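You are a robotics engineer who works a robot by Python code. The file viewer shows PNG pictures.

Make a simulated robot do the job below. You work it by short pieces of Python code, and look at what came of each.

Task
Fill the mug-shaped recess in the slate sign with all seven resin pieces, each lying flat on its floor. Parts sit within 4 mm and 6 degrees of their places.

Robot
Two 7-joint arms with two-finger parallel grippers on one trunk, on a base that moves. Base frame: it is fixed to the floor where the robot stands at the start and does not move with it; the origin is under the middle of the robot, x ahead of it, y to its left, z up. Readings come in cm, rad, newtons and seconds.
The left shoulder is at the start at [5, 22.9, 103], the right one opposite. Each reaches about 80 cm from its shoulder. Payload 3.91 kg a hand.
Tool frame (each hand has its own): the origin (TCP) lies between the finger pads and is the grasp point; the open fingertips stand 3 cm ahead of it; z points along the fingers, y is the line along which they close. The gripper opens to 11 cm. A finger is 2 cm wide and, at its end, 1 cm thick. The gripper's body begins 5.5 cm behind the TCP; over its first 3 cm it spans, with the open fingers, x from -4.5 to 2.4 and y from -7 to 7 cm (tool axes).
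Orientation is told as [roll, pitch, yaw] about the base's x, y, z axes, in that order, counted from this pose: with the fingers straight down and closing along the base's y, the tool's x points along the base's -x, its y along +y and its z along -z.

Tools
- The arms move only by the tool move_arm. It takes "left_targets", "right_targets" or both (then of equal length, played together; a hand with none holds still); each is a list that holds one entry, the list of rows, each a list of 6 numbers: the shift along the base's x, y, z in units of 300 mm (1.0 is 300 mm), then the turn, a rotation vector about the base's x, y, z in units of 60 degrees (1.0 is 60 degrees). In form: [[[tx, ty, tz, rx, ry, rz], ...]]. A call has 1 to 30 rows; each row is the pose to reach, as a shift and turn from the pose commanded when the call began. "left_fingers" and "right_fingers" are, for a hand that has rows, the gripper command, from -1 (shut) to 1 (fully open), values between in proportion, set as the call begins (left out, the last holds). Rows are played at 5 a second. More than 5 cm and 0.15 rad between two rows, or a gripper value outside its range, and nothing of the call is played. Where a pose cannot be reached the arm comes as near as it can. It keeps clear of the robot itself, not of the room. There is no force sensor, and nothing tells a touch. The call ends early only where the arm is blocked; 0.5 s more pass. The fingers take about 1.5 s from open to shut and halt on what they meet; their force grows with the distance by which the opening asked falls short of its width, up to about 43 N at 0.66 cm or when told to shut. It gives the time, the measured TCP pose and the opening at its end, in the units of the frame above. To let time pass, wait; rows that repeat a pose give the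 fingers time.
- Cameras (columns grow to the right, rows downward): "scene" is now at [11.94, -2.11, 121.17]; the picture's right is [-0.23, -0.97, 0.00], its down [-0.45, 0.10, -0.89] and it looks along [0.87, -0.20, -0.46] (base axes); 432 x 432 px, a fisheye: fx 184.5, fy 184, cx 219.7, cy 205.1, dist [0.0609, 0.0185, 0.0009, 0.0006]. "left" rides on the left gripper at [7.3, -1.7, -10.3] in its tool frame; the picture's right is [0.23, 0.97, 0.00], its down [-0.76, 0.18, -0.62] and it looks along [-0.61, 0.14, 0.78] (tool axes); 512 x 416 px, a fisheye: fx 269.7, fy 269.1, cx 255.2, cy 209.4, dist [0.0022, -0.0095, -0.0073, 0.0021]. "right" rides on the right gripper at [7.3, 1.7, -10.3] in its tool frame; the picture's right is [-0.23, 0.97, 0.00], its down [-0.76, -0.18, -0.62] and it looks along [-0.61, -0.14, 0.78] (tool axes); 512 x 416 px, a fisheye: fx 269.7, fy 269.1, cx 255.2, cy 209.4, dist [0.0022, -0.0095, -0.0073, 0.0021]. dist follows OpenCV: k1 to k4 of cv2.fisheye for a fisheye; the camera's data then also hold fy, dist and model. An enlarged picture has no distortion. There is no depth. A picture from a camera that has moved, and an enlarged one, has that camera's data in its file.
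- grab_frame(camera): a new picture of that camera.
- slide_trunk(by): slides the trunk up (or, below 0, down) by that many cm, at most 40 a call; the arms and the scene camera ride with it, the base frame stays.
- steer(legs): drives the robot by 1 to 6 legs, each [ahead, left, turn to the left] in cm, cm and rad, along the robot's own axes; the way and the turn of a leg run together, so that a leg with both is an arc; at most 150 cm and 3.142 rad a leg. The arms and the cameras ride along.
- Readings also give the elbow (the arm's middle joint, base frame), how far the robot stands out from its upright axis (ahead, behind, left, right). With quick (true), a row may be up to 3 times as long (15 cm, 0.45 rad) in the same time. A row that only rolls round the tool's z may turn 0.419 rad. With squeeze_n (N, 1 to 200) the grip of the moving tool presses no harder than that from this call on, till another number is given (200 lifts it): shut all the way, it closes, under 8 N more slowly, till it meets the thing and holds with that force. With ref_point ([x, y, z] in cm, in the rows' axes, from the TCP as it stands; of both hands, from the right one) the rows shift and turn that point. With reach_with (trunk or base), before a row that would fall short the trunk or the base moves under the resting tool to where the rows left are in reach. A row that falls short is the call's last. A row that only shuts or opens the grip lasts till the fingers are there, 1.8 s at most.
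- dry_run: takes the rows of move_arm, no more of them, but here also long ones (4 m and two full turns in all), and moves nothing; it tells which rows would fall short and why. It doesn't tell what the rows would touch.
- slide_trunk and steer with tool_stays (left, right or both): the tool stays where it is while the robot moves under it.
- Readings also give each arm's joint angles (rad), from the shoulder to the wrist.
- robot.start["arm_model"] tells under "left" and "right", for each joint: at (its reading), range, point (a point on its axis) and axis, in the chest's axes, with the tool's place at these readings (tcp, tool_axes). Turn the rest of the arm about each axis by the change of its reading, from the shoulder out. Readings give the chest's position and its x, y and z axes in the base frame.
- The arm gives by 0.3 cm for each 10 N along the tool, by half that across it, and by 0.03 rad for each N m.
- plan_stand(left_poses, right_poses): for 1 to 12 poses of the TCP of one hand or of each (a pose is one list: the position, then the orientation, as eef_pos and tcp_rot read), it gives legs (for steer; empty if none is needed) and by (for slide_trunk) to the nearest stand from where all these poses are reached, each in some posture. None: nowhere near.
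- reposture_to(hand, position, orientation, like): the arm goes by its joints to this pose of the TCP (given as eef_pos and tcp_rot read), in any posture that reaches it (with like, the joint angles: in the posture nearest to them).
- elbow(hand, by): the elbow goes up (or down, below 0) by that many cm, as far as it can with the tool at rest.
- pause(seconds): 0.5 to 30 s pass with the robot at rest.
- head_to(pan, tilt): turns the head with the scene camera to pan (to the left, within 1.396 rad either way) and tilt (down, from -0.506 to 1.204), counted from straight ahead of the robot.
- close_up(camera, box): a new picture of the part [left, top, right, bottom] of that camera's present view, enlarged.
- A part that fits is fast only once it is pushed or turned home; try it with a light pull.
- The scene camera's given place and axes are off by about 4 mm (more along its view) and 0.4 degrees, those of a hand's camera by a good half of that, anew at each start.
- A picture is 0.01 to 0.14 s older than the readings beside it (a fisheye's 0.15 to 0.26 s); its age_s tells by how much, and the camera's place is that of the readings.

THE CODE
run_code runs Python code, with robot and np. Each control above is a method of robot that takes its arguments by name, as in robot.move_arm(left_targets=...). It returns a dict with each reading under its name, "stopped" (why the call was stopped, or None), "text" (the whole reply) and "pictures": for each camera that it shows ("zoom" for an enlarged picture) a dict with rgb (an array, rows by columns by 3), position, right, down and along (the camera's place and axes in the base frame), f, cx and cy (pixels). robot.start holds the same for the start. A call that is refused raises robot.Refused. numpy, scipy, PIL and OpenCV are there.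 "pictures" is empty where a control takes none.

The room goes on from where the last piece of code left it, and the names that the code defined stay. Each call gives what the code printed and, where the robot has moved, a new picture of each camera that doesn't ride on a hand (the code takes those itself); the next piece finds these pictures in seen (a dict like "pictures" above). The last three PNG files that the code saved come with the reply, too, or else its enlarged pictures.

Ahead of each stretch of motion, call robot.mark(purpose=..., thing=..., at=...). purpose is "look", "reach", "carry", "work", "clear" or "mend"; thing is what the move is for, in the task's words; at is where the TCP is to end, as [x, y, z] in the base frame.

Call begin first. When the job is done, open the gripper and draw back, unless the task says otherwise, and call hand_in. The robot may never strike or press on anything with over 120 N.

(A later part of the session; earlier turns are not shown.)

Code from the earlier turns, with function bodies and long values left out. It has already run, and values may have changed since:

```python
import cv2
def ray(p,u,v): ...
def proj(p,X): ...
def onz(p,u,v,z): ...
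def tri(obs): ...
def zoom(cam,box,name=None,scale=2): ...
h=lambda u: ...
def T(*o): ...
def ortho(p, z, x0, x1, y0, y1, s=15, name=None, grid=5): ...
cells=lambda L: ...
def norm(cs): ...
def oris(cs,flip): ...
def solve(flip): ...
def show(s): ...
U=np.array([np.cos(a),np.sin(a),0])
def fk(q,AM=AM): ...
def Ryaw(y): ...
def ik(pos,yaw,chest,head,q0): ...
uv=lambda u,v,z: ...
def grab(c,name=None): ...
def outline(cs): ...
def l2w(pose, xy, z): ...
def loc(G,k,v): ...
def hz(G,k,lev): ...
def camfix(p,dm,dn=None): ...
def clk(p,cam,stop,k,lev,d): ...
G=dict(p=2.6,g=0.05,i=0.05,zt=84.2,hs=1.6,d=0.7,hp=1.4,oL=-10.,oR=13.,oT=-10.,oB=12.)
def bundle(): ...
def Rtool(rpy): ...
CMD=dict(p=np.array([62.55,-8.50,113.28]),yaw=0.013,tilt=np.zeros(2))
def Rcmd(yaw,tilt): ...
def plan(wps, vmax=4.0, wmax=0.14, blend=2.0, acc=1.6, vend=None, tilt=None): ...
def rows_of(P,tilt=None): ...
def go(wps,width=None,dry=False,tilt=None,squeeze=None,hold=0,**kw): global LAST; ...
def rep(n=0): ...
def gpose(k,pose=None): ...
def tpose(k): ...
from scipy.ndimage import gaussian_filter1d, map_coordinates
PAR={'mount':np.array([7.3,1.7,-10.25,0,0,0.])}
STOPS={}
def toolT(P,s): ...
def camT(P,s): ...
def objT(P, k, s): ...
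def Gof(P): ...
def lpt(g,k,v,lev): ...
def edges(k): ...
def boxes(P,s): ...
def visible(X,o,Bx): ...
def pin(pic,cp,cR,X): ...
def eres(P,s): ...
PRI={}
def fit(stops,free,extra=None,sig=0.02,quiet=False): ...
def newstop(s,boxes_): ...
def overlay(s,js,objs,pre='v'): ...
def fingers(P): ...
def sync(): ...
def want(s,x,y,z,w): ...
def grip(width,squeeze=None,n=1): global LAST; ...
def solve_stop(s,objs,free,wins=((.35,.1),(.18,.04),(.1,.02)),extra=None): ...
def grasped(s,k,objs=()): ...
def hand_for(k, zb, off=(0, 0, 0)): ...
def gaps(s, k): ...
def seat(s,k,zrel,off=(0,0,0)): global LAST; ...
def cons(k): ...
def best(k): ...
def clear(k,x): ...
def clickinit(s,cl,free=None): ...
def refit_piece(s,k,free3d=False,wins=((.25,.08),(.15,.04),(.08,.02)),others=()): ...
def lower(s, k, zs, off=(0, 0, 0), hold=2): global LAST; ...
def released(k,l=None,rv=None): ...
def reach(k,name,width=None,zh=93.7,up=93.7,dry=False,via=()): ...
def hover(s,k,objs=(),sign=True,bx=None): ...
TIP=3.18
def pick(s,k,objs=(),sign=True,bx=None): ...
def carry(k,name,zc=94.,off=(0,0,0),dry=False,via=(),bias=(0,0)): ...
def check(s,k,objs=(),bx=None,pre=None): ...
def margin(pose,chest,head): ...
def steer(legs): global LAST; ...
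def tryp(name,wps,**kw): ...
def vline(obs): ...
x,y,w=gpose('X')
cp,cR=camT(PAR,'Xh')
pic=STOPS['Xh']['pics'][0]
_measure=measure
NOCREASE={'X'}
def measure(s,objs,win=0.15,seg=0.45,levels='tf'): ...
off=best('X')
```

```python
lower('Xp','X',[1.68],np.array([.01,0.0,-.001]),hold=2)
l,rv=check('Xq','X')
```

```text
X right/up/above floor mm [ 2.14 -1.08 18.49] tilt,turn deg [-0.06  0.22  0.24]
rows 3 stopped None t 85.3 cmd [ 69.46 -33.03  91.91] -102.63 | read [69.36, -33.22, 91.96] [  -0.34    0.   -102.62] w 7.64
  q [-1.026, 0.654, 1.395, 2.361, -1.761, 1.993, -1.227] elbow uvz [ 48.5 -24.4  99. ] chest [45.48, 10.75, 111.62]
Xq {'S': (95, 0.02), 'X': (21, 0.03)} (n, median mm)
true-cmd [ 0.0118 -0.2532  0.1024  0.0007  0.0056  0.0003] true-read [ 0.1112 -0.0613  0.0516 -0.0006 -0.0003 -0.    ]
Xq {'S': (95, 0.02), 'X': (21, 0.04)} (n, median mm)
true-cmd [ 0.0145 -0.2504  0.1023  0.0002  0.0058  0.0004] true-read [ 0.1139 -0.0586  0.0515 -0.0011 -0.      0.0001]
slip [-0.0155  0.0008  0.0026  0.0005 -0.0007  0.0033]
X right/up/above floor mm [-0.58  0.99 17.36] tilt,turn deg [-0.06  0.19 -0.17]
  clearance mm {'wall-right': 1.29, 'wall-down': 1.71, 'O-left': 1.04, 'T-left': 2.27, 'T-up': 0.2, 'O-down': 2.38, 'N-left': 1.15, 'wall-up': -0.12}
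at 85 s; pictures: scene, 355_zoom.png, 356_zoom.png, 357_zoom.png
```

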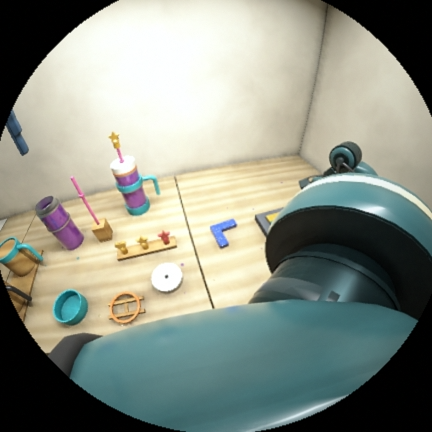

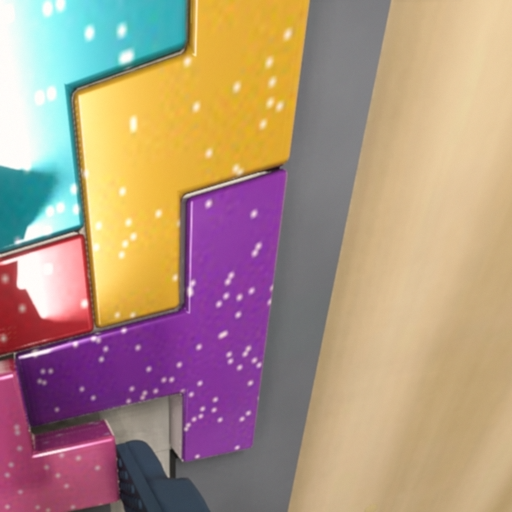

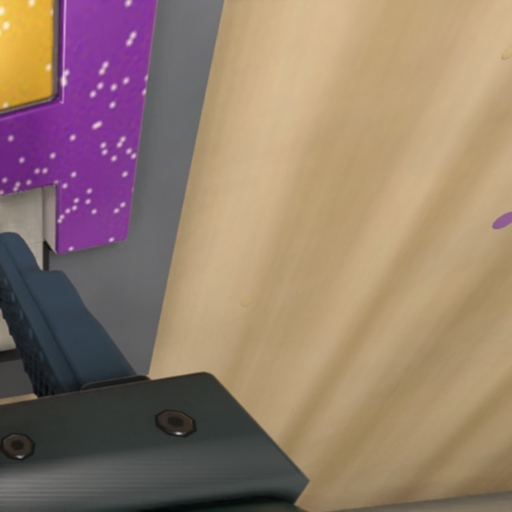

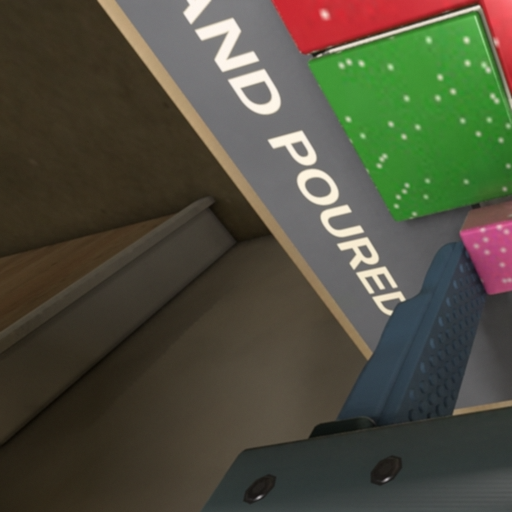

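```python
lower('Xq','X',[1.72,1.4,1.05],np.array([-.05,0.01,-.002]),hold=2)
l,rv=check('Xm','X');overlay('Xm',[0],['S','Z','Y','N','O','T','X'])
```

```text
X right/up/above floor mm [-0.58  0.99 17.36] tilt,turn deg [-0.06  0.19 -0.17]
rows 5 stopped None t 86.4 cmd [ 69.37 -33.02  91.22] -102.58 | read [69.45, -33.25, 91.31] [  -0.23    0.   -102.62] w 7.64
  q [-1.028, 0.641, 1.37, 2.363, -1.784, 1.974, -1.236] elbow uvz [ 48.6 -24.3  99.1] chest [45.49, 10.75, 111.62]
Xm {'S': (96, 0.02), 'X': (21, 0.03)} (n, median mm)
true-cmd [ 0.0562 -0.2194  0.0861  0.0008  0.0041 -0.0005] true-read [-0.0231  0.0141 -0.0007 -0.      0.0002  0.0002]
Xm {'S': (96, 0.02), 'X': (21, 0.01)} (n, median mm)
true-cmd [ 0.0567 -0.2165  0.0867  0.0006  0.0041 -0.0004] true-read [-0.0225  0.017  -0.0002 -0.0003  0.0002  0.0003]
slip [-0.0154  0.0013 -0.0033  0.0004  0.0021  0.0024]
X right/up/above floor mm [-0.95  0.51 10.29] tilt,turn deg [ 0.02  0.39 -0.21]
  clearance mm {'wall-right': 1.64, 'wall-down': 1.2, 'O-left': 0.64, 'T-left': 1.91, 'T-up': 0.66, 'O-down': 1.91, 'N-left': 0.76, 'wall-up': 0.37}
at 86 s; pictures: scene, v0.png
```

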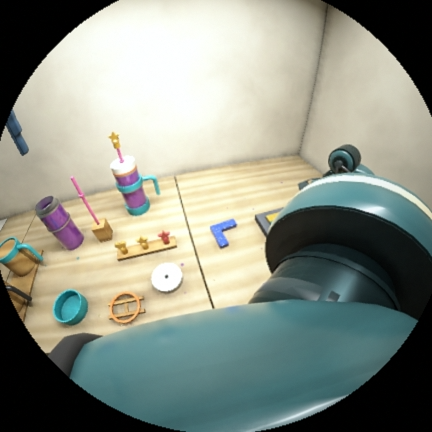

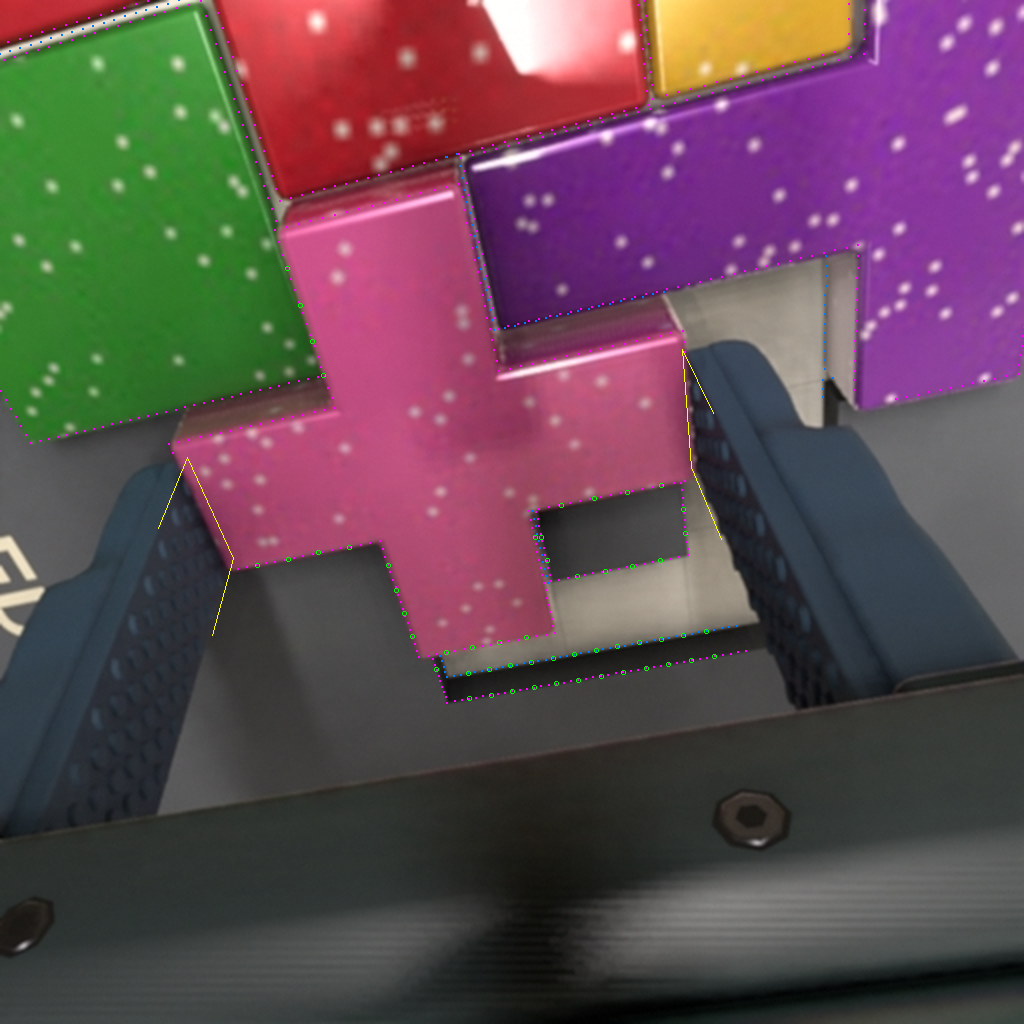

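```python
lower('Xm','X',[1.0,.7,.4,.14],np.array([-.06,0.0,-.002]),hold=2)
l,rv=check('Xd','X');overlay('Xd',[0],['S','Z','Y','N','O','T','X'])
```

```text
X right/up/above floor mm [-0.95  0.51 10.29] tilt,turn deg [ 0.02  0.39 -0.21]
rows 6 stopped None t 87.7 cmd [ 69.31 -33.04  90.33] -102.48 | read [69.4, -33.35, 90.4] [  -0.17    0.   -102.73] w 7.64
  q [-1.03, 0.627, 1.339, 2.36, -1.813, 1.948, -1.248] elbow uvz [ 48. -24.  99.] chest [45.49, 10.76, 111.62]
Xd {'S': (85, 0.04), 'X': (21, 0.03)} (n, median mm)
true-cmd [ 0.0811 -0.2454  0.0357  0.0007  0.0033 -0.0035] true-read [-0.0052  0.0647 -0.0298  0.      0.0004  0.0008]
Xd {'S': (85, 0.01), 'X': (21, 0.02)} (n, median mm)
true-cmd [ 0.0861 -0.2353  0.0375  0.0001  0.0037 -0.0031] true-read [-0.0002  0.0748 -0.028  -0.0005  0.0007  0.0013]
slip [-0.0145  0.0045 -0.0056 -0.0009  0.0018  0.0002]
X right/up/above floor mm [-0.45  0.39  0.88] tilt,turn deg [-0.02  0.35 -0.39]
  clearance mm {'wall-right': 1.02, 'wall-down': 0.95, 'O-left': 1.01, 'T-left': 2.44, 'T-up': 0.66, 'O-down': 1.82, 'N-left': 1.22, 'wall-up': 0.53}
at 88 s; pictures: scene, v0.png
```

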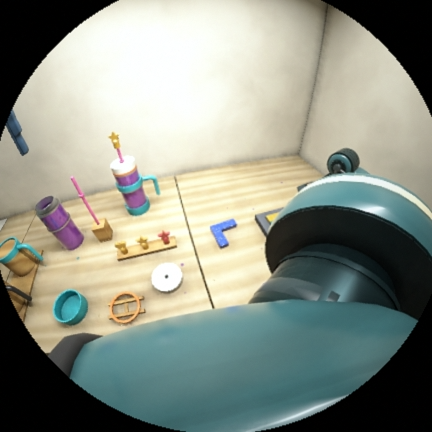

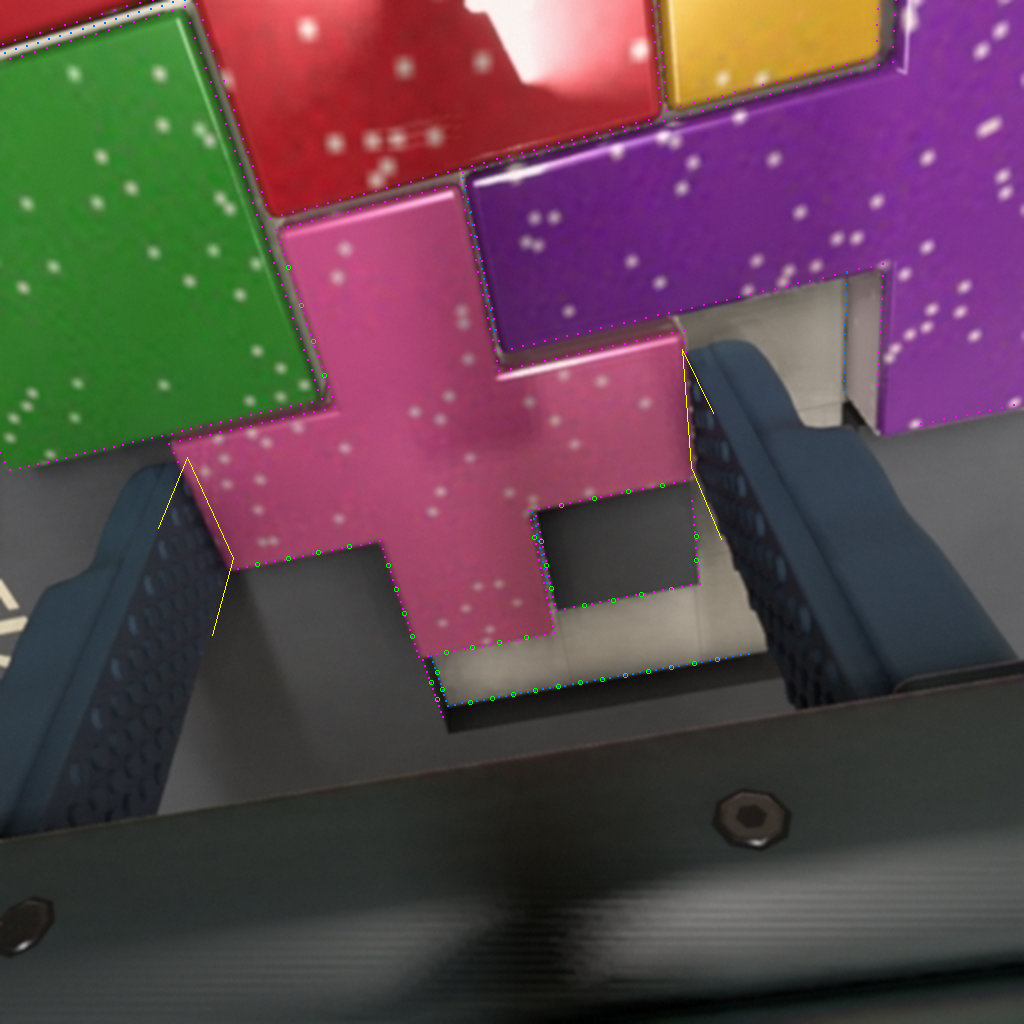

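```python
robot.mark(purpose='clear',thing='pink resin piece',at=[*map(float,CMD['p'][:2]),93.7])
grip(8.8);released('X',l,rv)
check('Xr','X');overlay('Xr',[0],['S','Z','Y','N','O','T','X'])
print(PAR['PV']);PAR['PV']=np.array([83.79,-10.40,0,0,0,1.4496]);sync()
reach('V','blue resin piece',dry=True,up=93.)
```

```text
rows 1 stopped None t 88.3 cmd [ 69.31 -33.04  90.33] -102.48 | read [69.39, -33.35, 90.4] [  -0.11   -0.06 -102.62] w 8.82
  q [-1.03, 0.627, 1.339, 2.36, -1.813, 1.948, -1.248] elbow uvz [ 48. -24.  99.] chest [45.49, 10.76, 111.62]
Xr {'S': (93, 0.11), 'X': (36, 0.14)} (n, median mm)
true-cmd [ 0.1141 -0.3305 -0.1025 -0.0025 -0.0002 -0.004 ] true-read [ 0.0378 -0.0204 -0.168  -0.0019 -0.0024 -0.0016]
Xr {'S': (91, 0.04), 'X': (36, 0.1)} (n, median mm)
true-cmd [ 0.1144 -0.3401 -0.1097 -0.0028 -0.0007 -0.0034] true-read [ 0.038  -0.0299 -0.1752 -0.0022 -0.0028 -0.0011]
X right/up/above floor mm [ 0.06  1.13 -0.  ] tilt,turn deg [ 0.    0.   -0.43]
  clearance mm {'wall-right': 0.47, 'wall-down': 1.67, 'O-left': 1.5, 'T-left': 2.97, 'T-up': -0.11, 'O-down': 2.57, 'N-left': 1.73, 'wall-up': -0.2}
[ 83.8742 -10.3505  -0.       0.       0.       1.4486]
13 every row is in reach
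at 88 s; pictures: scene, v0.png
```

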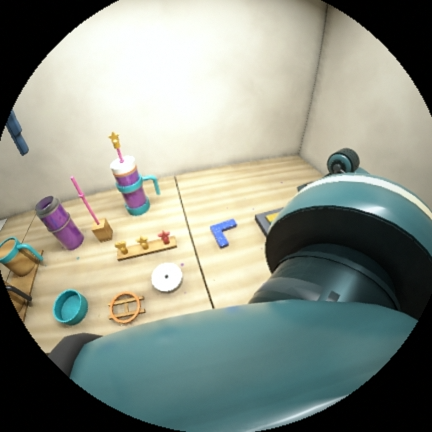

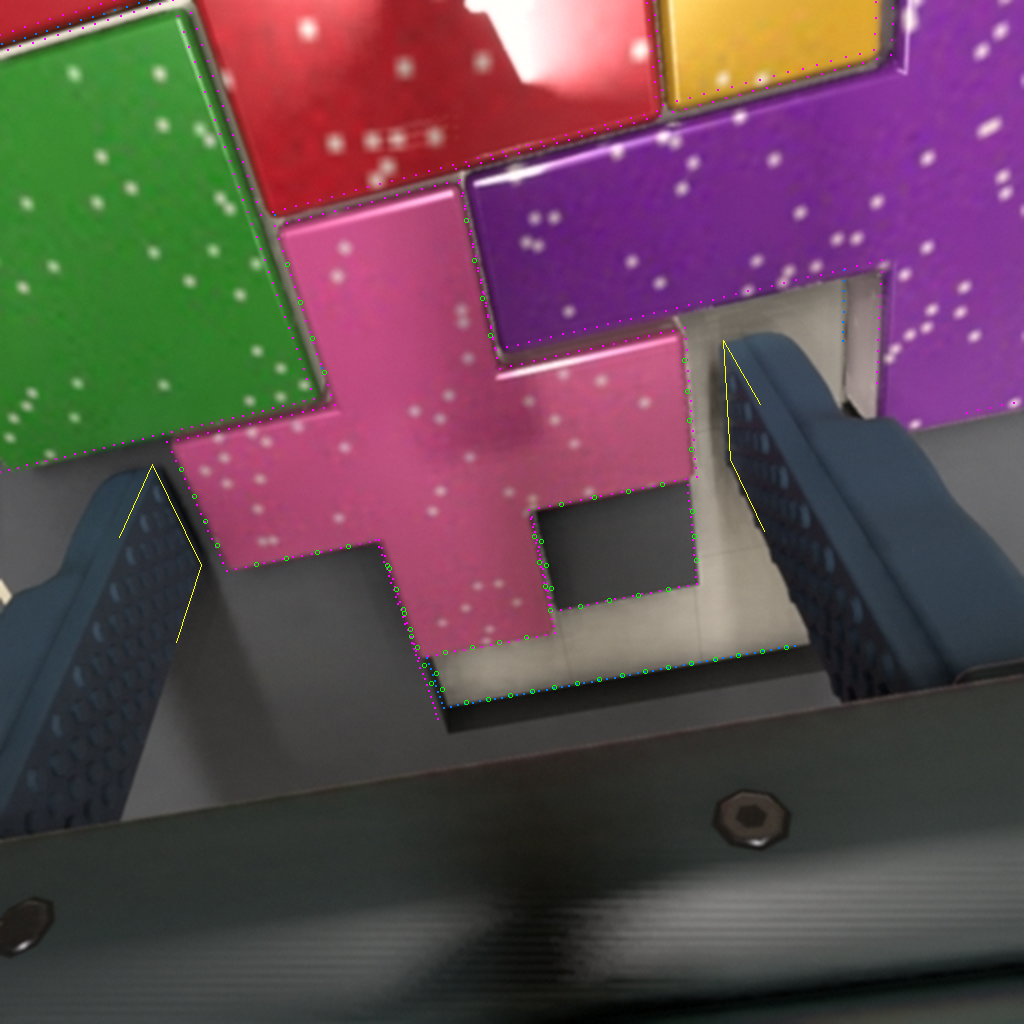

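```python
PAR['IX']=np.array([-.048,.039,0,0,0,-.0068])
reach('V','blue resin piece',up=93.3)
grab('right','r')
HB=[[170,60,350,260],[90,0,260,150],[260,0,430,150],[330,90,500,260],[30,90,200,280],[180,130,350,280]]
hover('Vh','V',[],sign=True);overlay('Vh',[0,4],['S','V','Z','Y'])
```

```text
rows 13 stopped None t 91.0 cmd [ 85.21 -11.62  93.7 ] -96.94 | read [85.3, -11.72, 93.51] [ -0.17  -0.34 -97.35] w 8.82
  q [-0.902, 1.773, 0.885, 2.272, -1.491, 1.475, -0.337] elbow uvz [ 76.7 -20.7 115.6] chest [45.47, 10.92, 111.84]
Vh {'V': (43, 0.07)} (n, median mm)
true-cmd [ 0.1277 -0.0595 -0.19   -0.0056  0.0037 -0.007 ] true-read [0.04 0.04 0.   0.   0.   0.  ]
Vh {'S': (11, 0.02), 'V': (43, 0.04)} (n, median mm)
true-cmd [-0.0174 -0.1558 -0.0931 -0.0055  0.0052 -0.0066] true-read [-0.1052 -0.0563  0.0969  0.      0.0015  0.0004]
V pose [ 83.7571 -10.4275   0.      -0.      -0.       1.4489] change [-0.0329 -0.0275  0.     -0.     -0.     -0.0007]
at 91 s; pictures: scene, r.png, v0.png, v4.png
```

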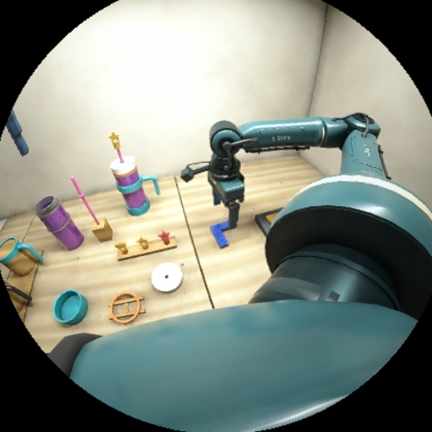

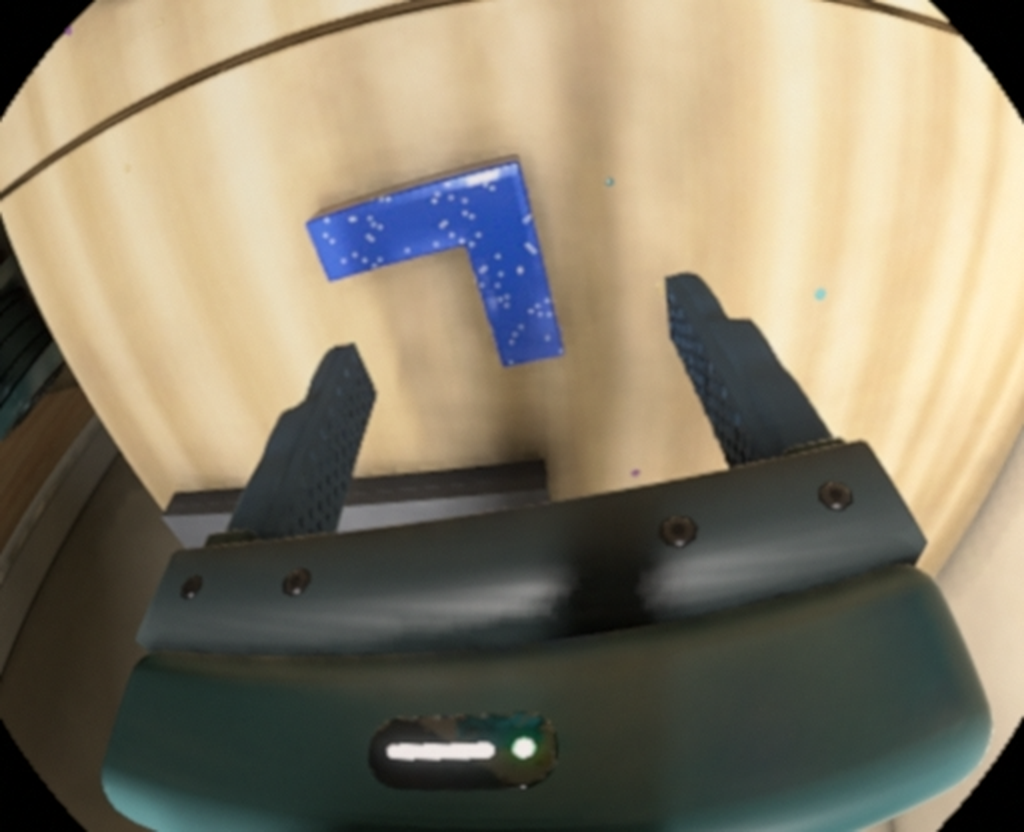

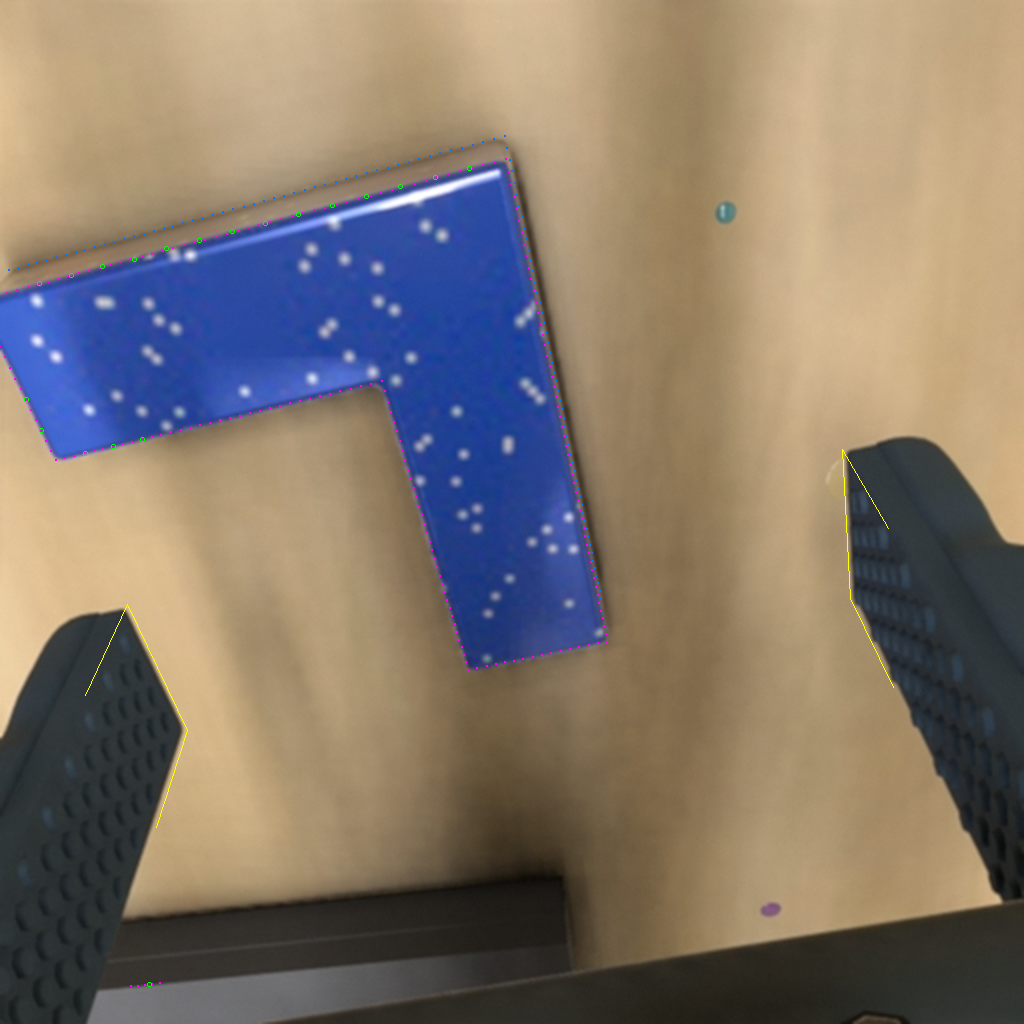

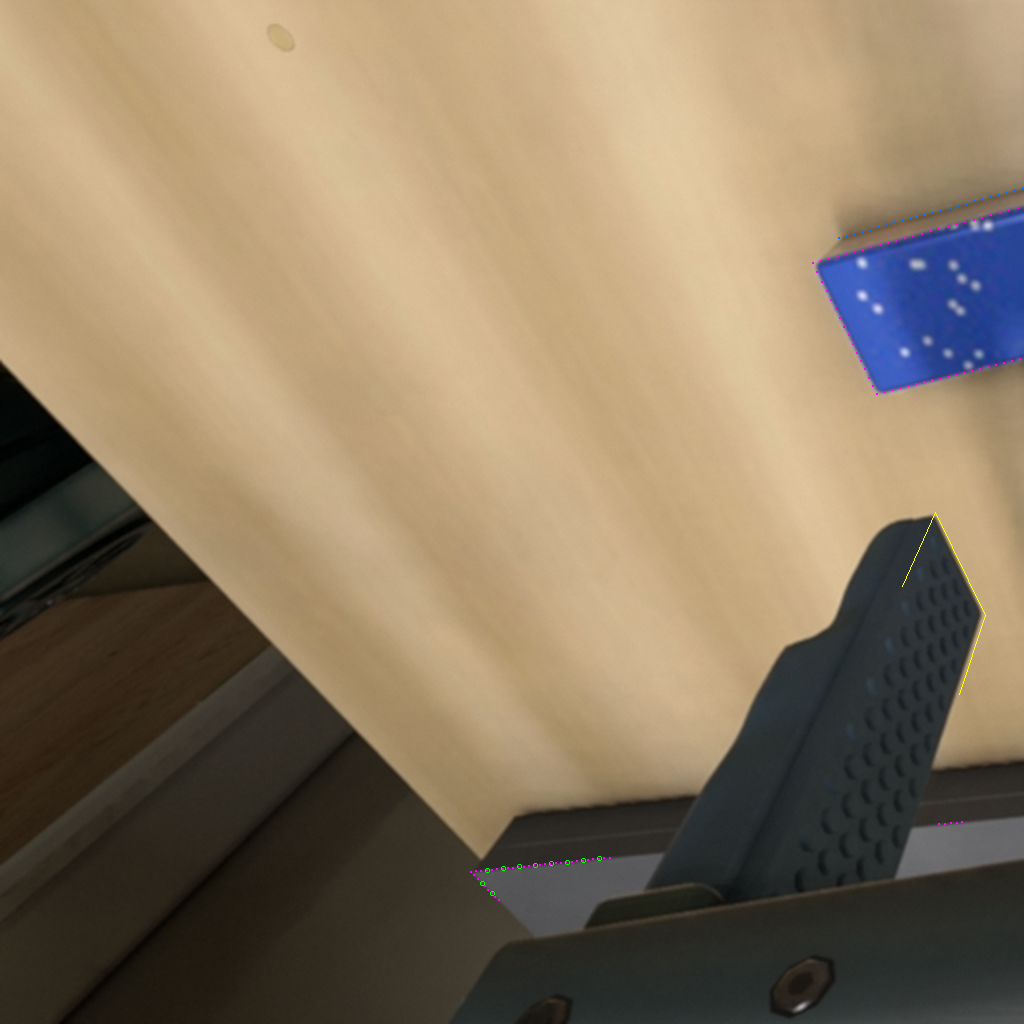

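```python
x,y,w=gpose('V');tg=want('Vh',x,y,G['zt']+TIP+.87,w)
go([tg],width=4.4,vmax=2.2,acc=.9);grip(0,squeeze=20)
GB=[[170,80,370,300],[90,20,270,200],[200,20,380,200],[30,110,210,290]]
newstop('Vg',GB);PAR['TVg']=STOPS['Vg']['read']+(PAR['TVh']-STOPS['Vh']['read'])*.5;PRI['TVg']=(PAR['TVg'].copy(),np.r_[[.08]*3,[.0012]*3])
grasped('Vg','V',['S']);STOPS['_last']='Vg';overlay('Vg',[0,1],['S','V'])
off=best('V');carry('V','blue resin piece',off=off,dry=True,zc=93.7)
```

```text
rows 5 stopped None t 92.5 cmd [ 85.2  -11.49  89.01] -96.60 | read [85.15, -11.71, 89.07] [ -0.29  -0.34 -96.49] w 6.05
  q [-0.834, 1.843, 0.623, 2.265, -1.574, 1.285, -0.328] elbow uvz [ 77.9 -19.8 116.8] chest [45.5, 10.83, 111.62]
rows 1 stopped None t 94.9 cmd [ 85.2  -11.49  89.01] -96.60 | read [85.16, -11.72, 89.06] [ -0.29  -0.34 -96.49] w 2.41
  q [-0.836, 1.841, 0.623, 2.265, -1.574, 1.285, -0.33] elbow uvz [ 77.9 -19.8 116.8] chest [45.5, 10.83, 111.62]
Vg {'V': (35, 0.03)} (n, median mm)
true-cmd [-0.0824 -0.2475 -0.0131 -0.0053  0.0063  0.0022] true-read [-0.0465 -0.0207 -0.0618  0.0001  0.0007  0.0002]
moved by [-0.0854 -0.1045  0.     -0.      0.      0.0019] held [-1.0631 -1.5455 -4.1326  0.0057  0.006   3.1346] tip above bottom 1.1326241130796282
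best V [-0.07  0.  ] -0.0
  clearance mm {'wall-right': 0.89, 'wall-left': 0.76, 'wall-up': 0.83, 'wall-down': 0.83, 'X-left': 1.99, 'T-up': 1.31, 'X-down': 1.18, 'T-left': 2.74}
20 every row is in reach
at 95 s; pictures: scene, v0.png, v1.png
```

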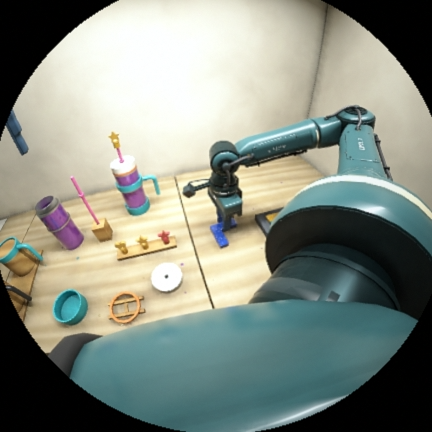

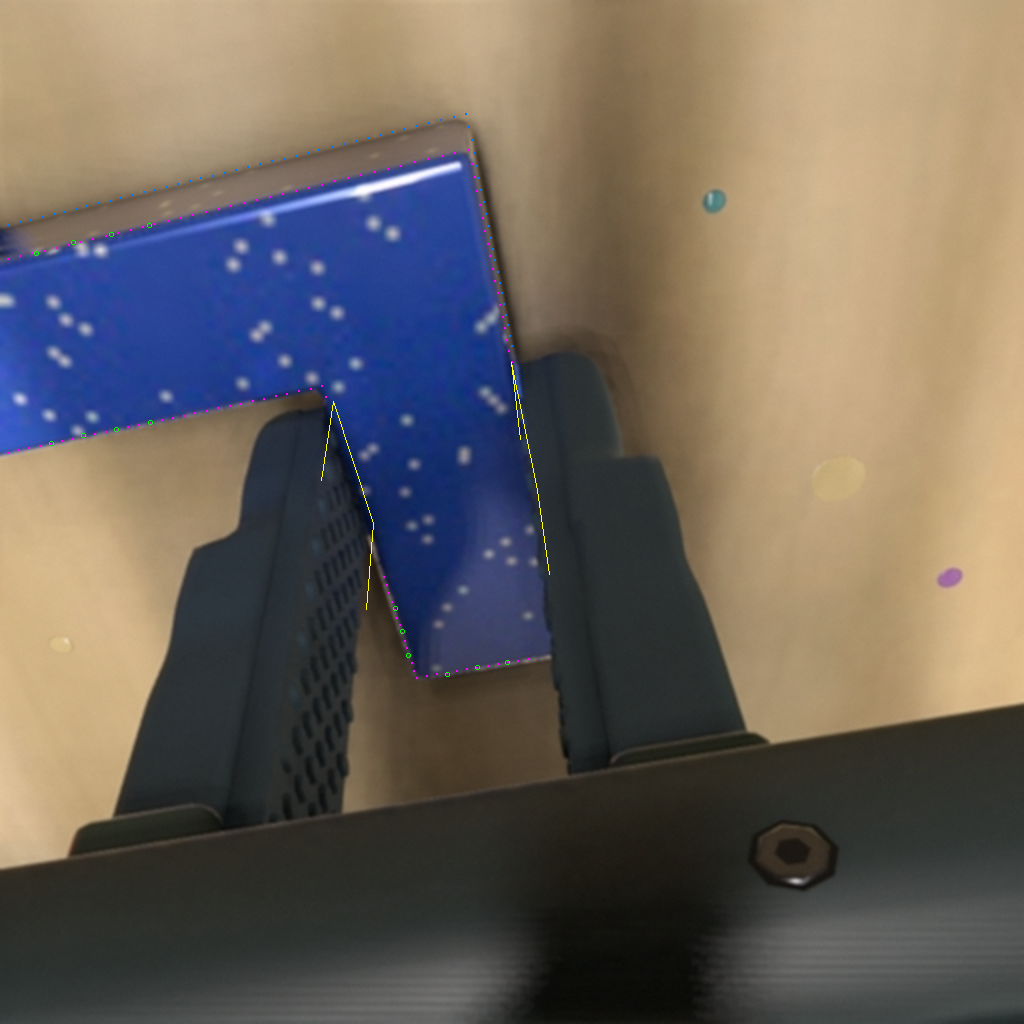

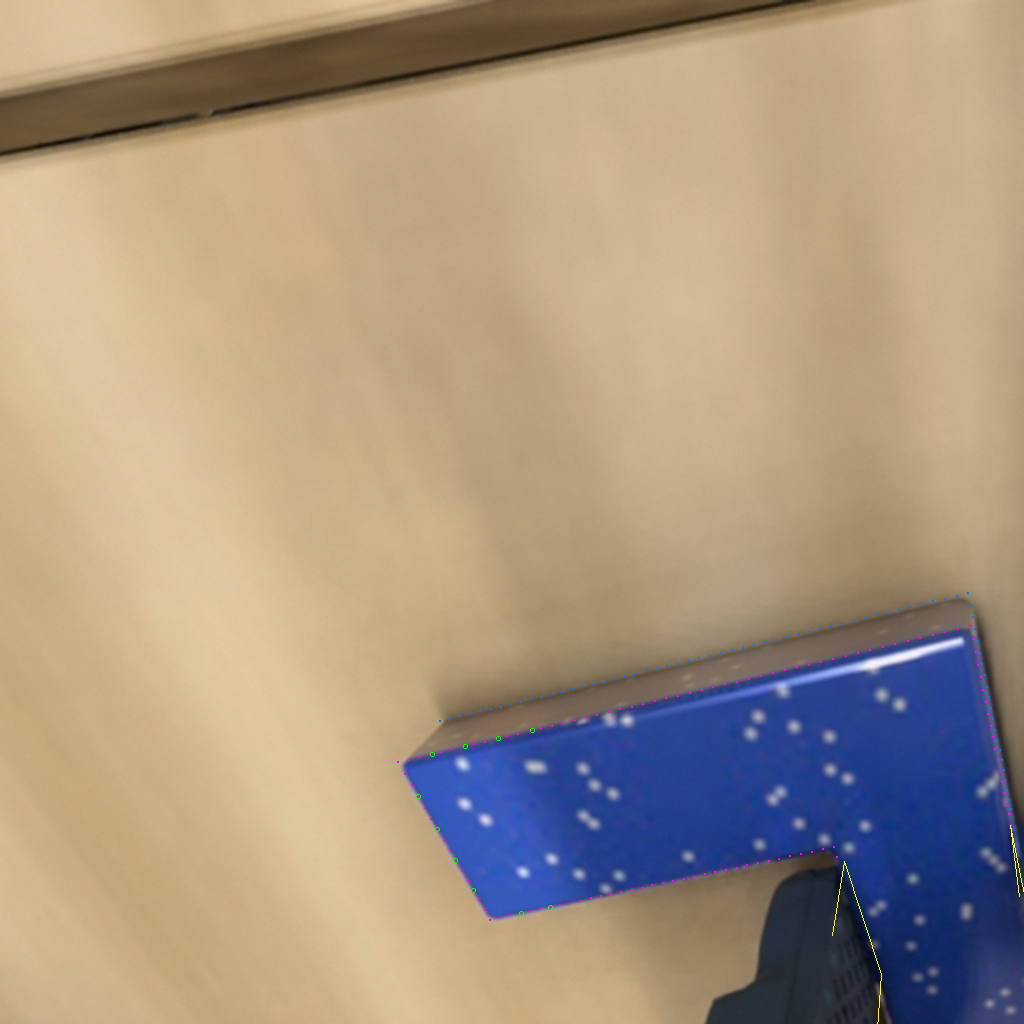

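```python
carry('V','blue resin piece',off=off,zc=93.7,bias=(-.04,.15))
grab('right','r')
BX=[[170,80,370,300],[90,20,270,200],[260,20,440,200],[330,110,500,280],[30,110,210,290]]
l,rv=check('Vp','V',pre=np.array([.02,.08,0.03]));off=best('V');overlay('Vp',[0,1],['S','Z','Y','N','O','T','X','V'])
```

```text
rows 20 stopped None t 99.3 cmd [ 70.76 -38.53  92.15] -191.87 | read [70.75, -38.8, 92.18] [ -0.23   0.11 168.28] w 2.41
  q [-1.014, 0.703, 1.424, 2.159, -1.806, 1.983, 0.161] elbow uvz [ 50.1 -25.1  99.5] chest [45.5, 10.83, 111.65]
Vp {'S': (126, 0.18), 'V': (35, 0.05)} (n, median mm)
true-cmd [ 0.0392 -0.3081 -0.0489  0.004  -0.0024 -0.    ] true-read [ 0.0512 -0.0338 -0.0792  0.0005  0.0004 -0.0026]
Vp {'S': (126, 0.1), 'V': (35, 0.04)} (n, median mm)
true-cmd [ 0.0316 -0.2979 -0.0513  0.0038 -0.0027 -0.0014] true-read [ 0.0436 -0.0236 -0.0815  0.0002  0.0001 -0.0039]
slip [ 0.0025 -0.011   0.0057 -0.     -0.0032  0.0006]
V right/up/above floor mm [ 1.13  0.3  17.63] tilt,turn deg [ 0.27 -0.08 -0.05]
  clearance mm {'wall-right': -0.32, 'wall-left': 1.94, 'wall-up': 0.51, 'wall-down': 1.11, 'X-left': 3.16, 'T-up': 0.97, 'X-down': 1.52, 'T-left': 3.94}
best V [-0.07  0.  ] -0.0
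  clearance mm {'wall-right': 0.89, 'wall-left': 0.76, 'wall-up': 0.83, 'wall-down': 0.83, 'X-left': 1.99, 'T-up': 1.31, 'X-down': 1.18, 'T-left': 2.74}
at 99 s; pictures: scene, r.png, v0.png, v1.png
```

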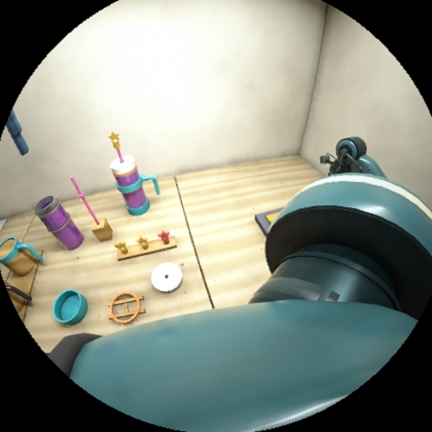

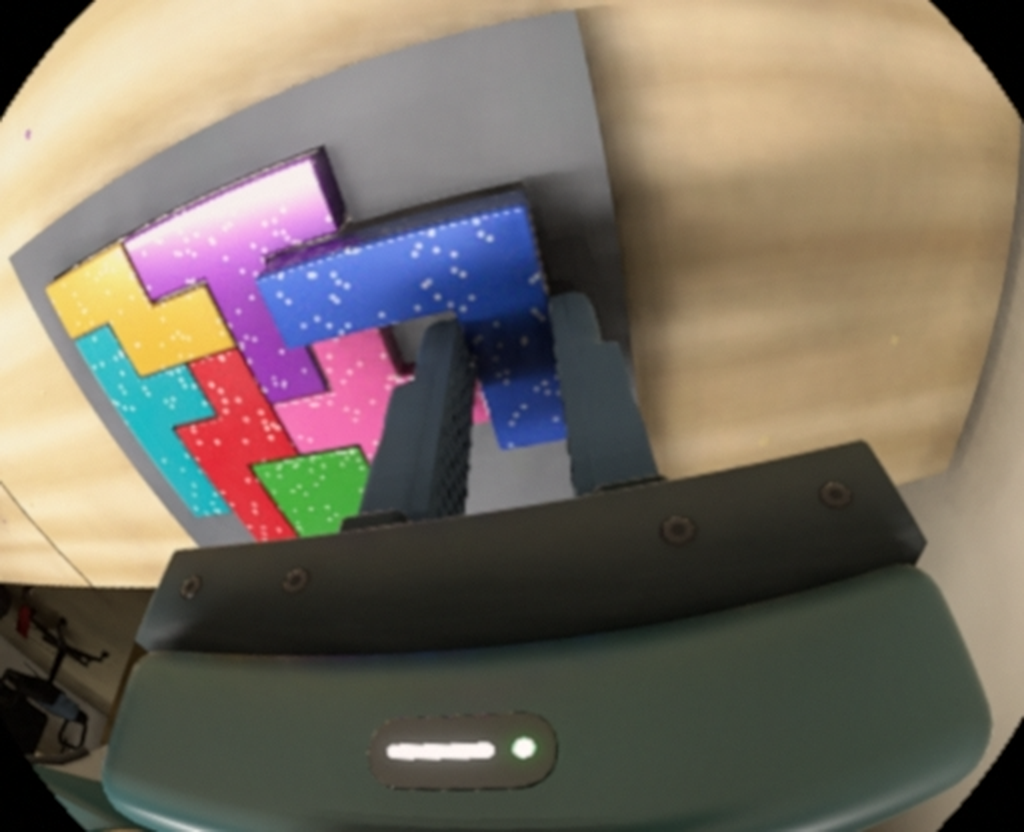

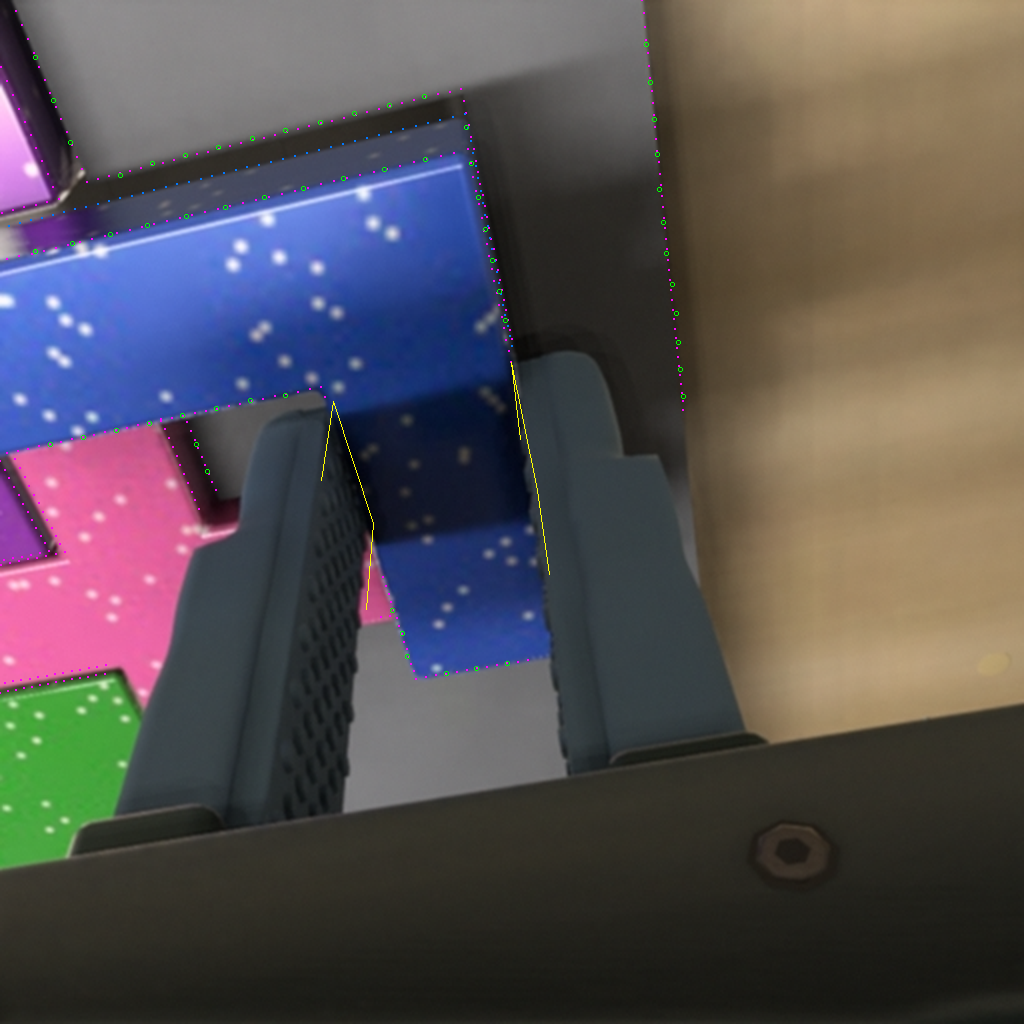

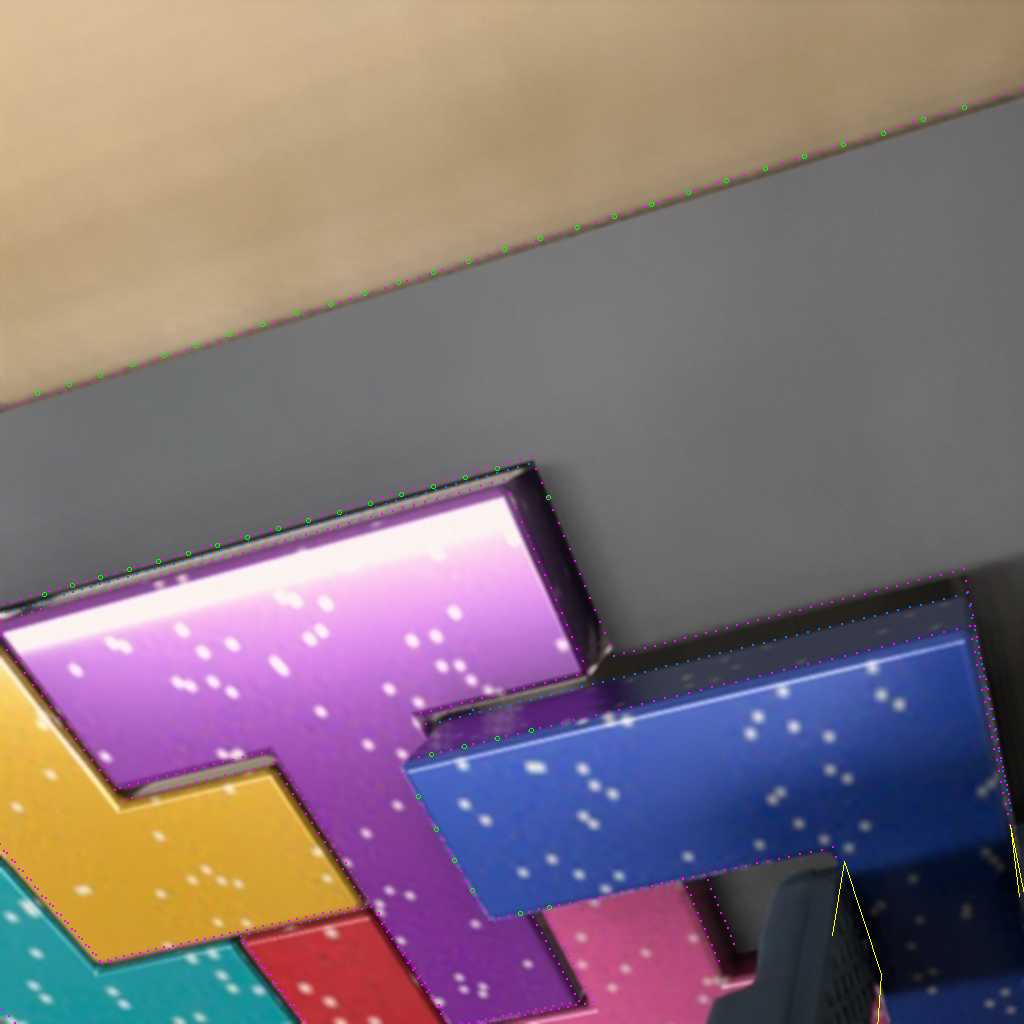

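```python
def regroup(s):
    M=STOPS[s]['M'];grp={}
    for m in M: grp.setdefault(m[0],[]).append(m)
    STOPS[s]['grp']={}
    for k,ms in grp.items():
        vs=list({(m[1],m[3]) for m in ms}|{(m[2],m[3]) for m in ms});pics=STOPS[s]['pics']
        STOPS[s]['grp'][k]=dict(vs=vs,ia=np.array([vs.index((m[1],m[3])) for m in ms]),ib=np.array([vs.index((m[2],m[3])) for m in ms]),fr=np.array([m[4] for m in ms])[:,None],
          f=np.array([pics[m[5]]['f'] for m in ms])[:,None],c=np.array([[pics[m[5]]['cx'],pics[m[5]]['cy']] for m in ms]),pt=np.array([m[6] for m in ms]),nv=np.array([m[7] for m in ms]),sc=np.array([m[8] for m in ms]))
def measure(s,objs,win=0.15,seg=0.45,levels='tf'):
    _measure(s,objs,win,seg,levels)
    cp,cR=camT(PAR,s);g=Gof(PAR);t,R=objT(PAR,'S',s);M=[]
    for m in STOPS[s]['M']:
        if m[0]!='S' or m[3]!='t': M.append(m);continue
        A_=t+R@lpt(g,'S',m[1],'t');B_=t+R@lpt(g,'S',m[2],'t');dv=(B_-A_)/np.linalg.norm(B_-A_);X=A_+m[4]*(B_-A_)
        n=np.cross(R[:,2],dv)*(-1 if isinstance(m[1],str) else 1)   # into the slate's top face
        pic=STOPS[s]['pics'][m[5]];e,dz=pin(pic,cp,cR,np.array([X-dv*seg/2,X+dv*seg/2,X+n*.2]));c=e[:2].mean(0);nv=m[7]*np.sign((e[2]-c)@m[7])
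        w=max(win*m[8],4);off=np.arange(w+4,-w-4,-.25);Q=(np.linspace(0,1,9)[:,None]*(e[1]-e[0])+e[0])[:,None,:]+off[None,:,None]*nv
        pr=np.median(cv2.remap(pic['fl'],Q[...,0].astype(np.float32),Q[...,1].astype(np.float32),cv2.INTER_LINEAR,borderMode=cv2.BORDER_REPLICATE),0)
        gm=np.linalg.norm(gaussian_filter1d(pr,2,axis=0,order=1),axis=1)*4
        pk=np.where(np.r_[False,(gm[1:-1]>gm[:-2])&(gm[1:-1]>=gm[2:]),False]&(gm>max(6,.25*gm.max()))&(np.abs(off)<=w))[0]
        if len(pk)==0 or np.ptp(pr[0])>16: continue
        i=pk[0];o_=off[i]-.25*.5*(gm[i-1]-gm[i+1])/(gm[i-1]-2*gm[i]+gm[i+1])
        M.append((*m[:6],c+o_*nv,nv,m[8]))
    STOPS[s]['M']=M;regroup(s)
STOPS['Vp']['pics']+= [zoom('right',[220,0,320,100]),zoom('right',[0,100,100,200]),zoom('right',[140,60,280,140])]
solve_stop('Vp',['S','V'],['TVp','HV'],wins=((.15,.03),(.1,.02),(.08,.015)))
l,rv=gaps('Vp','V');clear('V',np.r_[l[:2],rv[2]]);overlay('Vp',[7,5,6],['S','Z','Y','N','O','T','X','V'])
```

```text
Vp {'S': (148, 0.03), 'V': (35, 0.02)} (n, median mm)
true-cmd [ 0.0953 -0.3194 -0.0217  0.0031 -0.0012  0.0017] true-read [ 0.1074 -0.0451 -0.0519 -0.0004  0.0016 -0.0008]
V right/up/above floor mm [ 1.22  0.81 17.88] tilt,turn deg [ 0.26 -0.13  0.07]
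  clearance mm {'wall-right': -0.46, 'wall-left': 2.05, 'wall-up': -0.02, 'wall-down': 1.61, 'X-left': 3.3, 'T-up': 0.53, 'X-down': 1.93, 'T-left': 3.99}
at 99 s; pictures: v7.png, v5.png, v6.png
```

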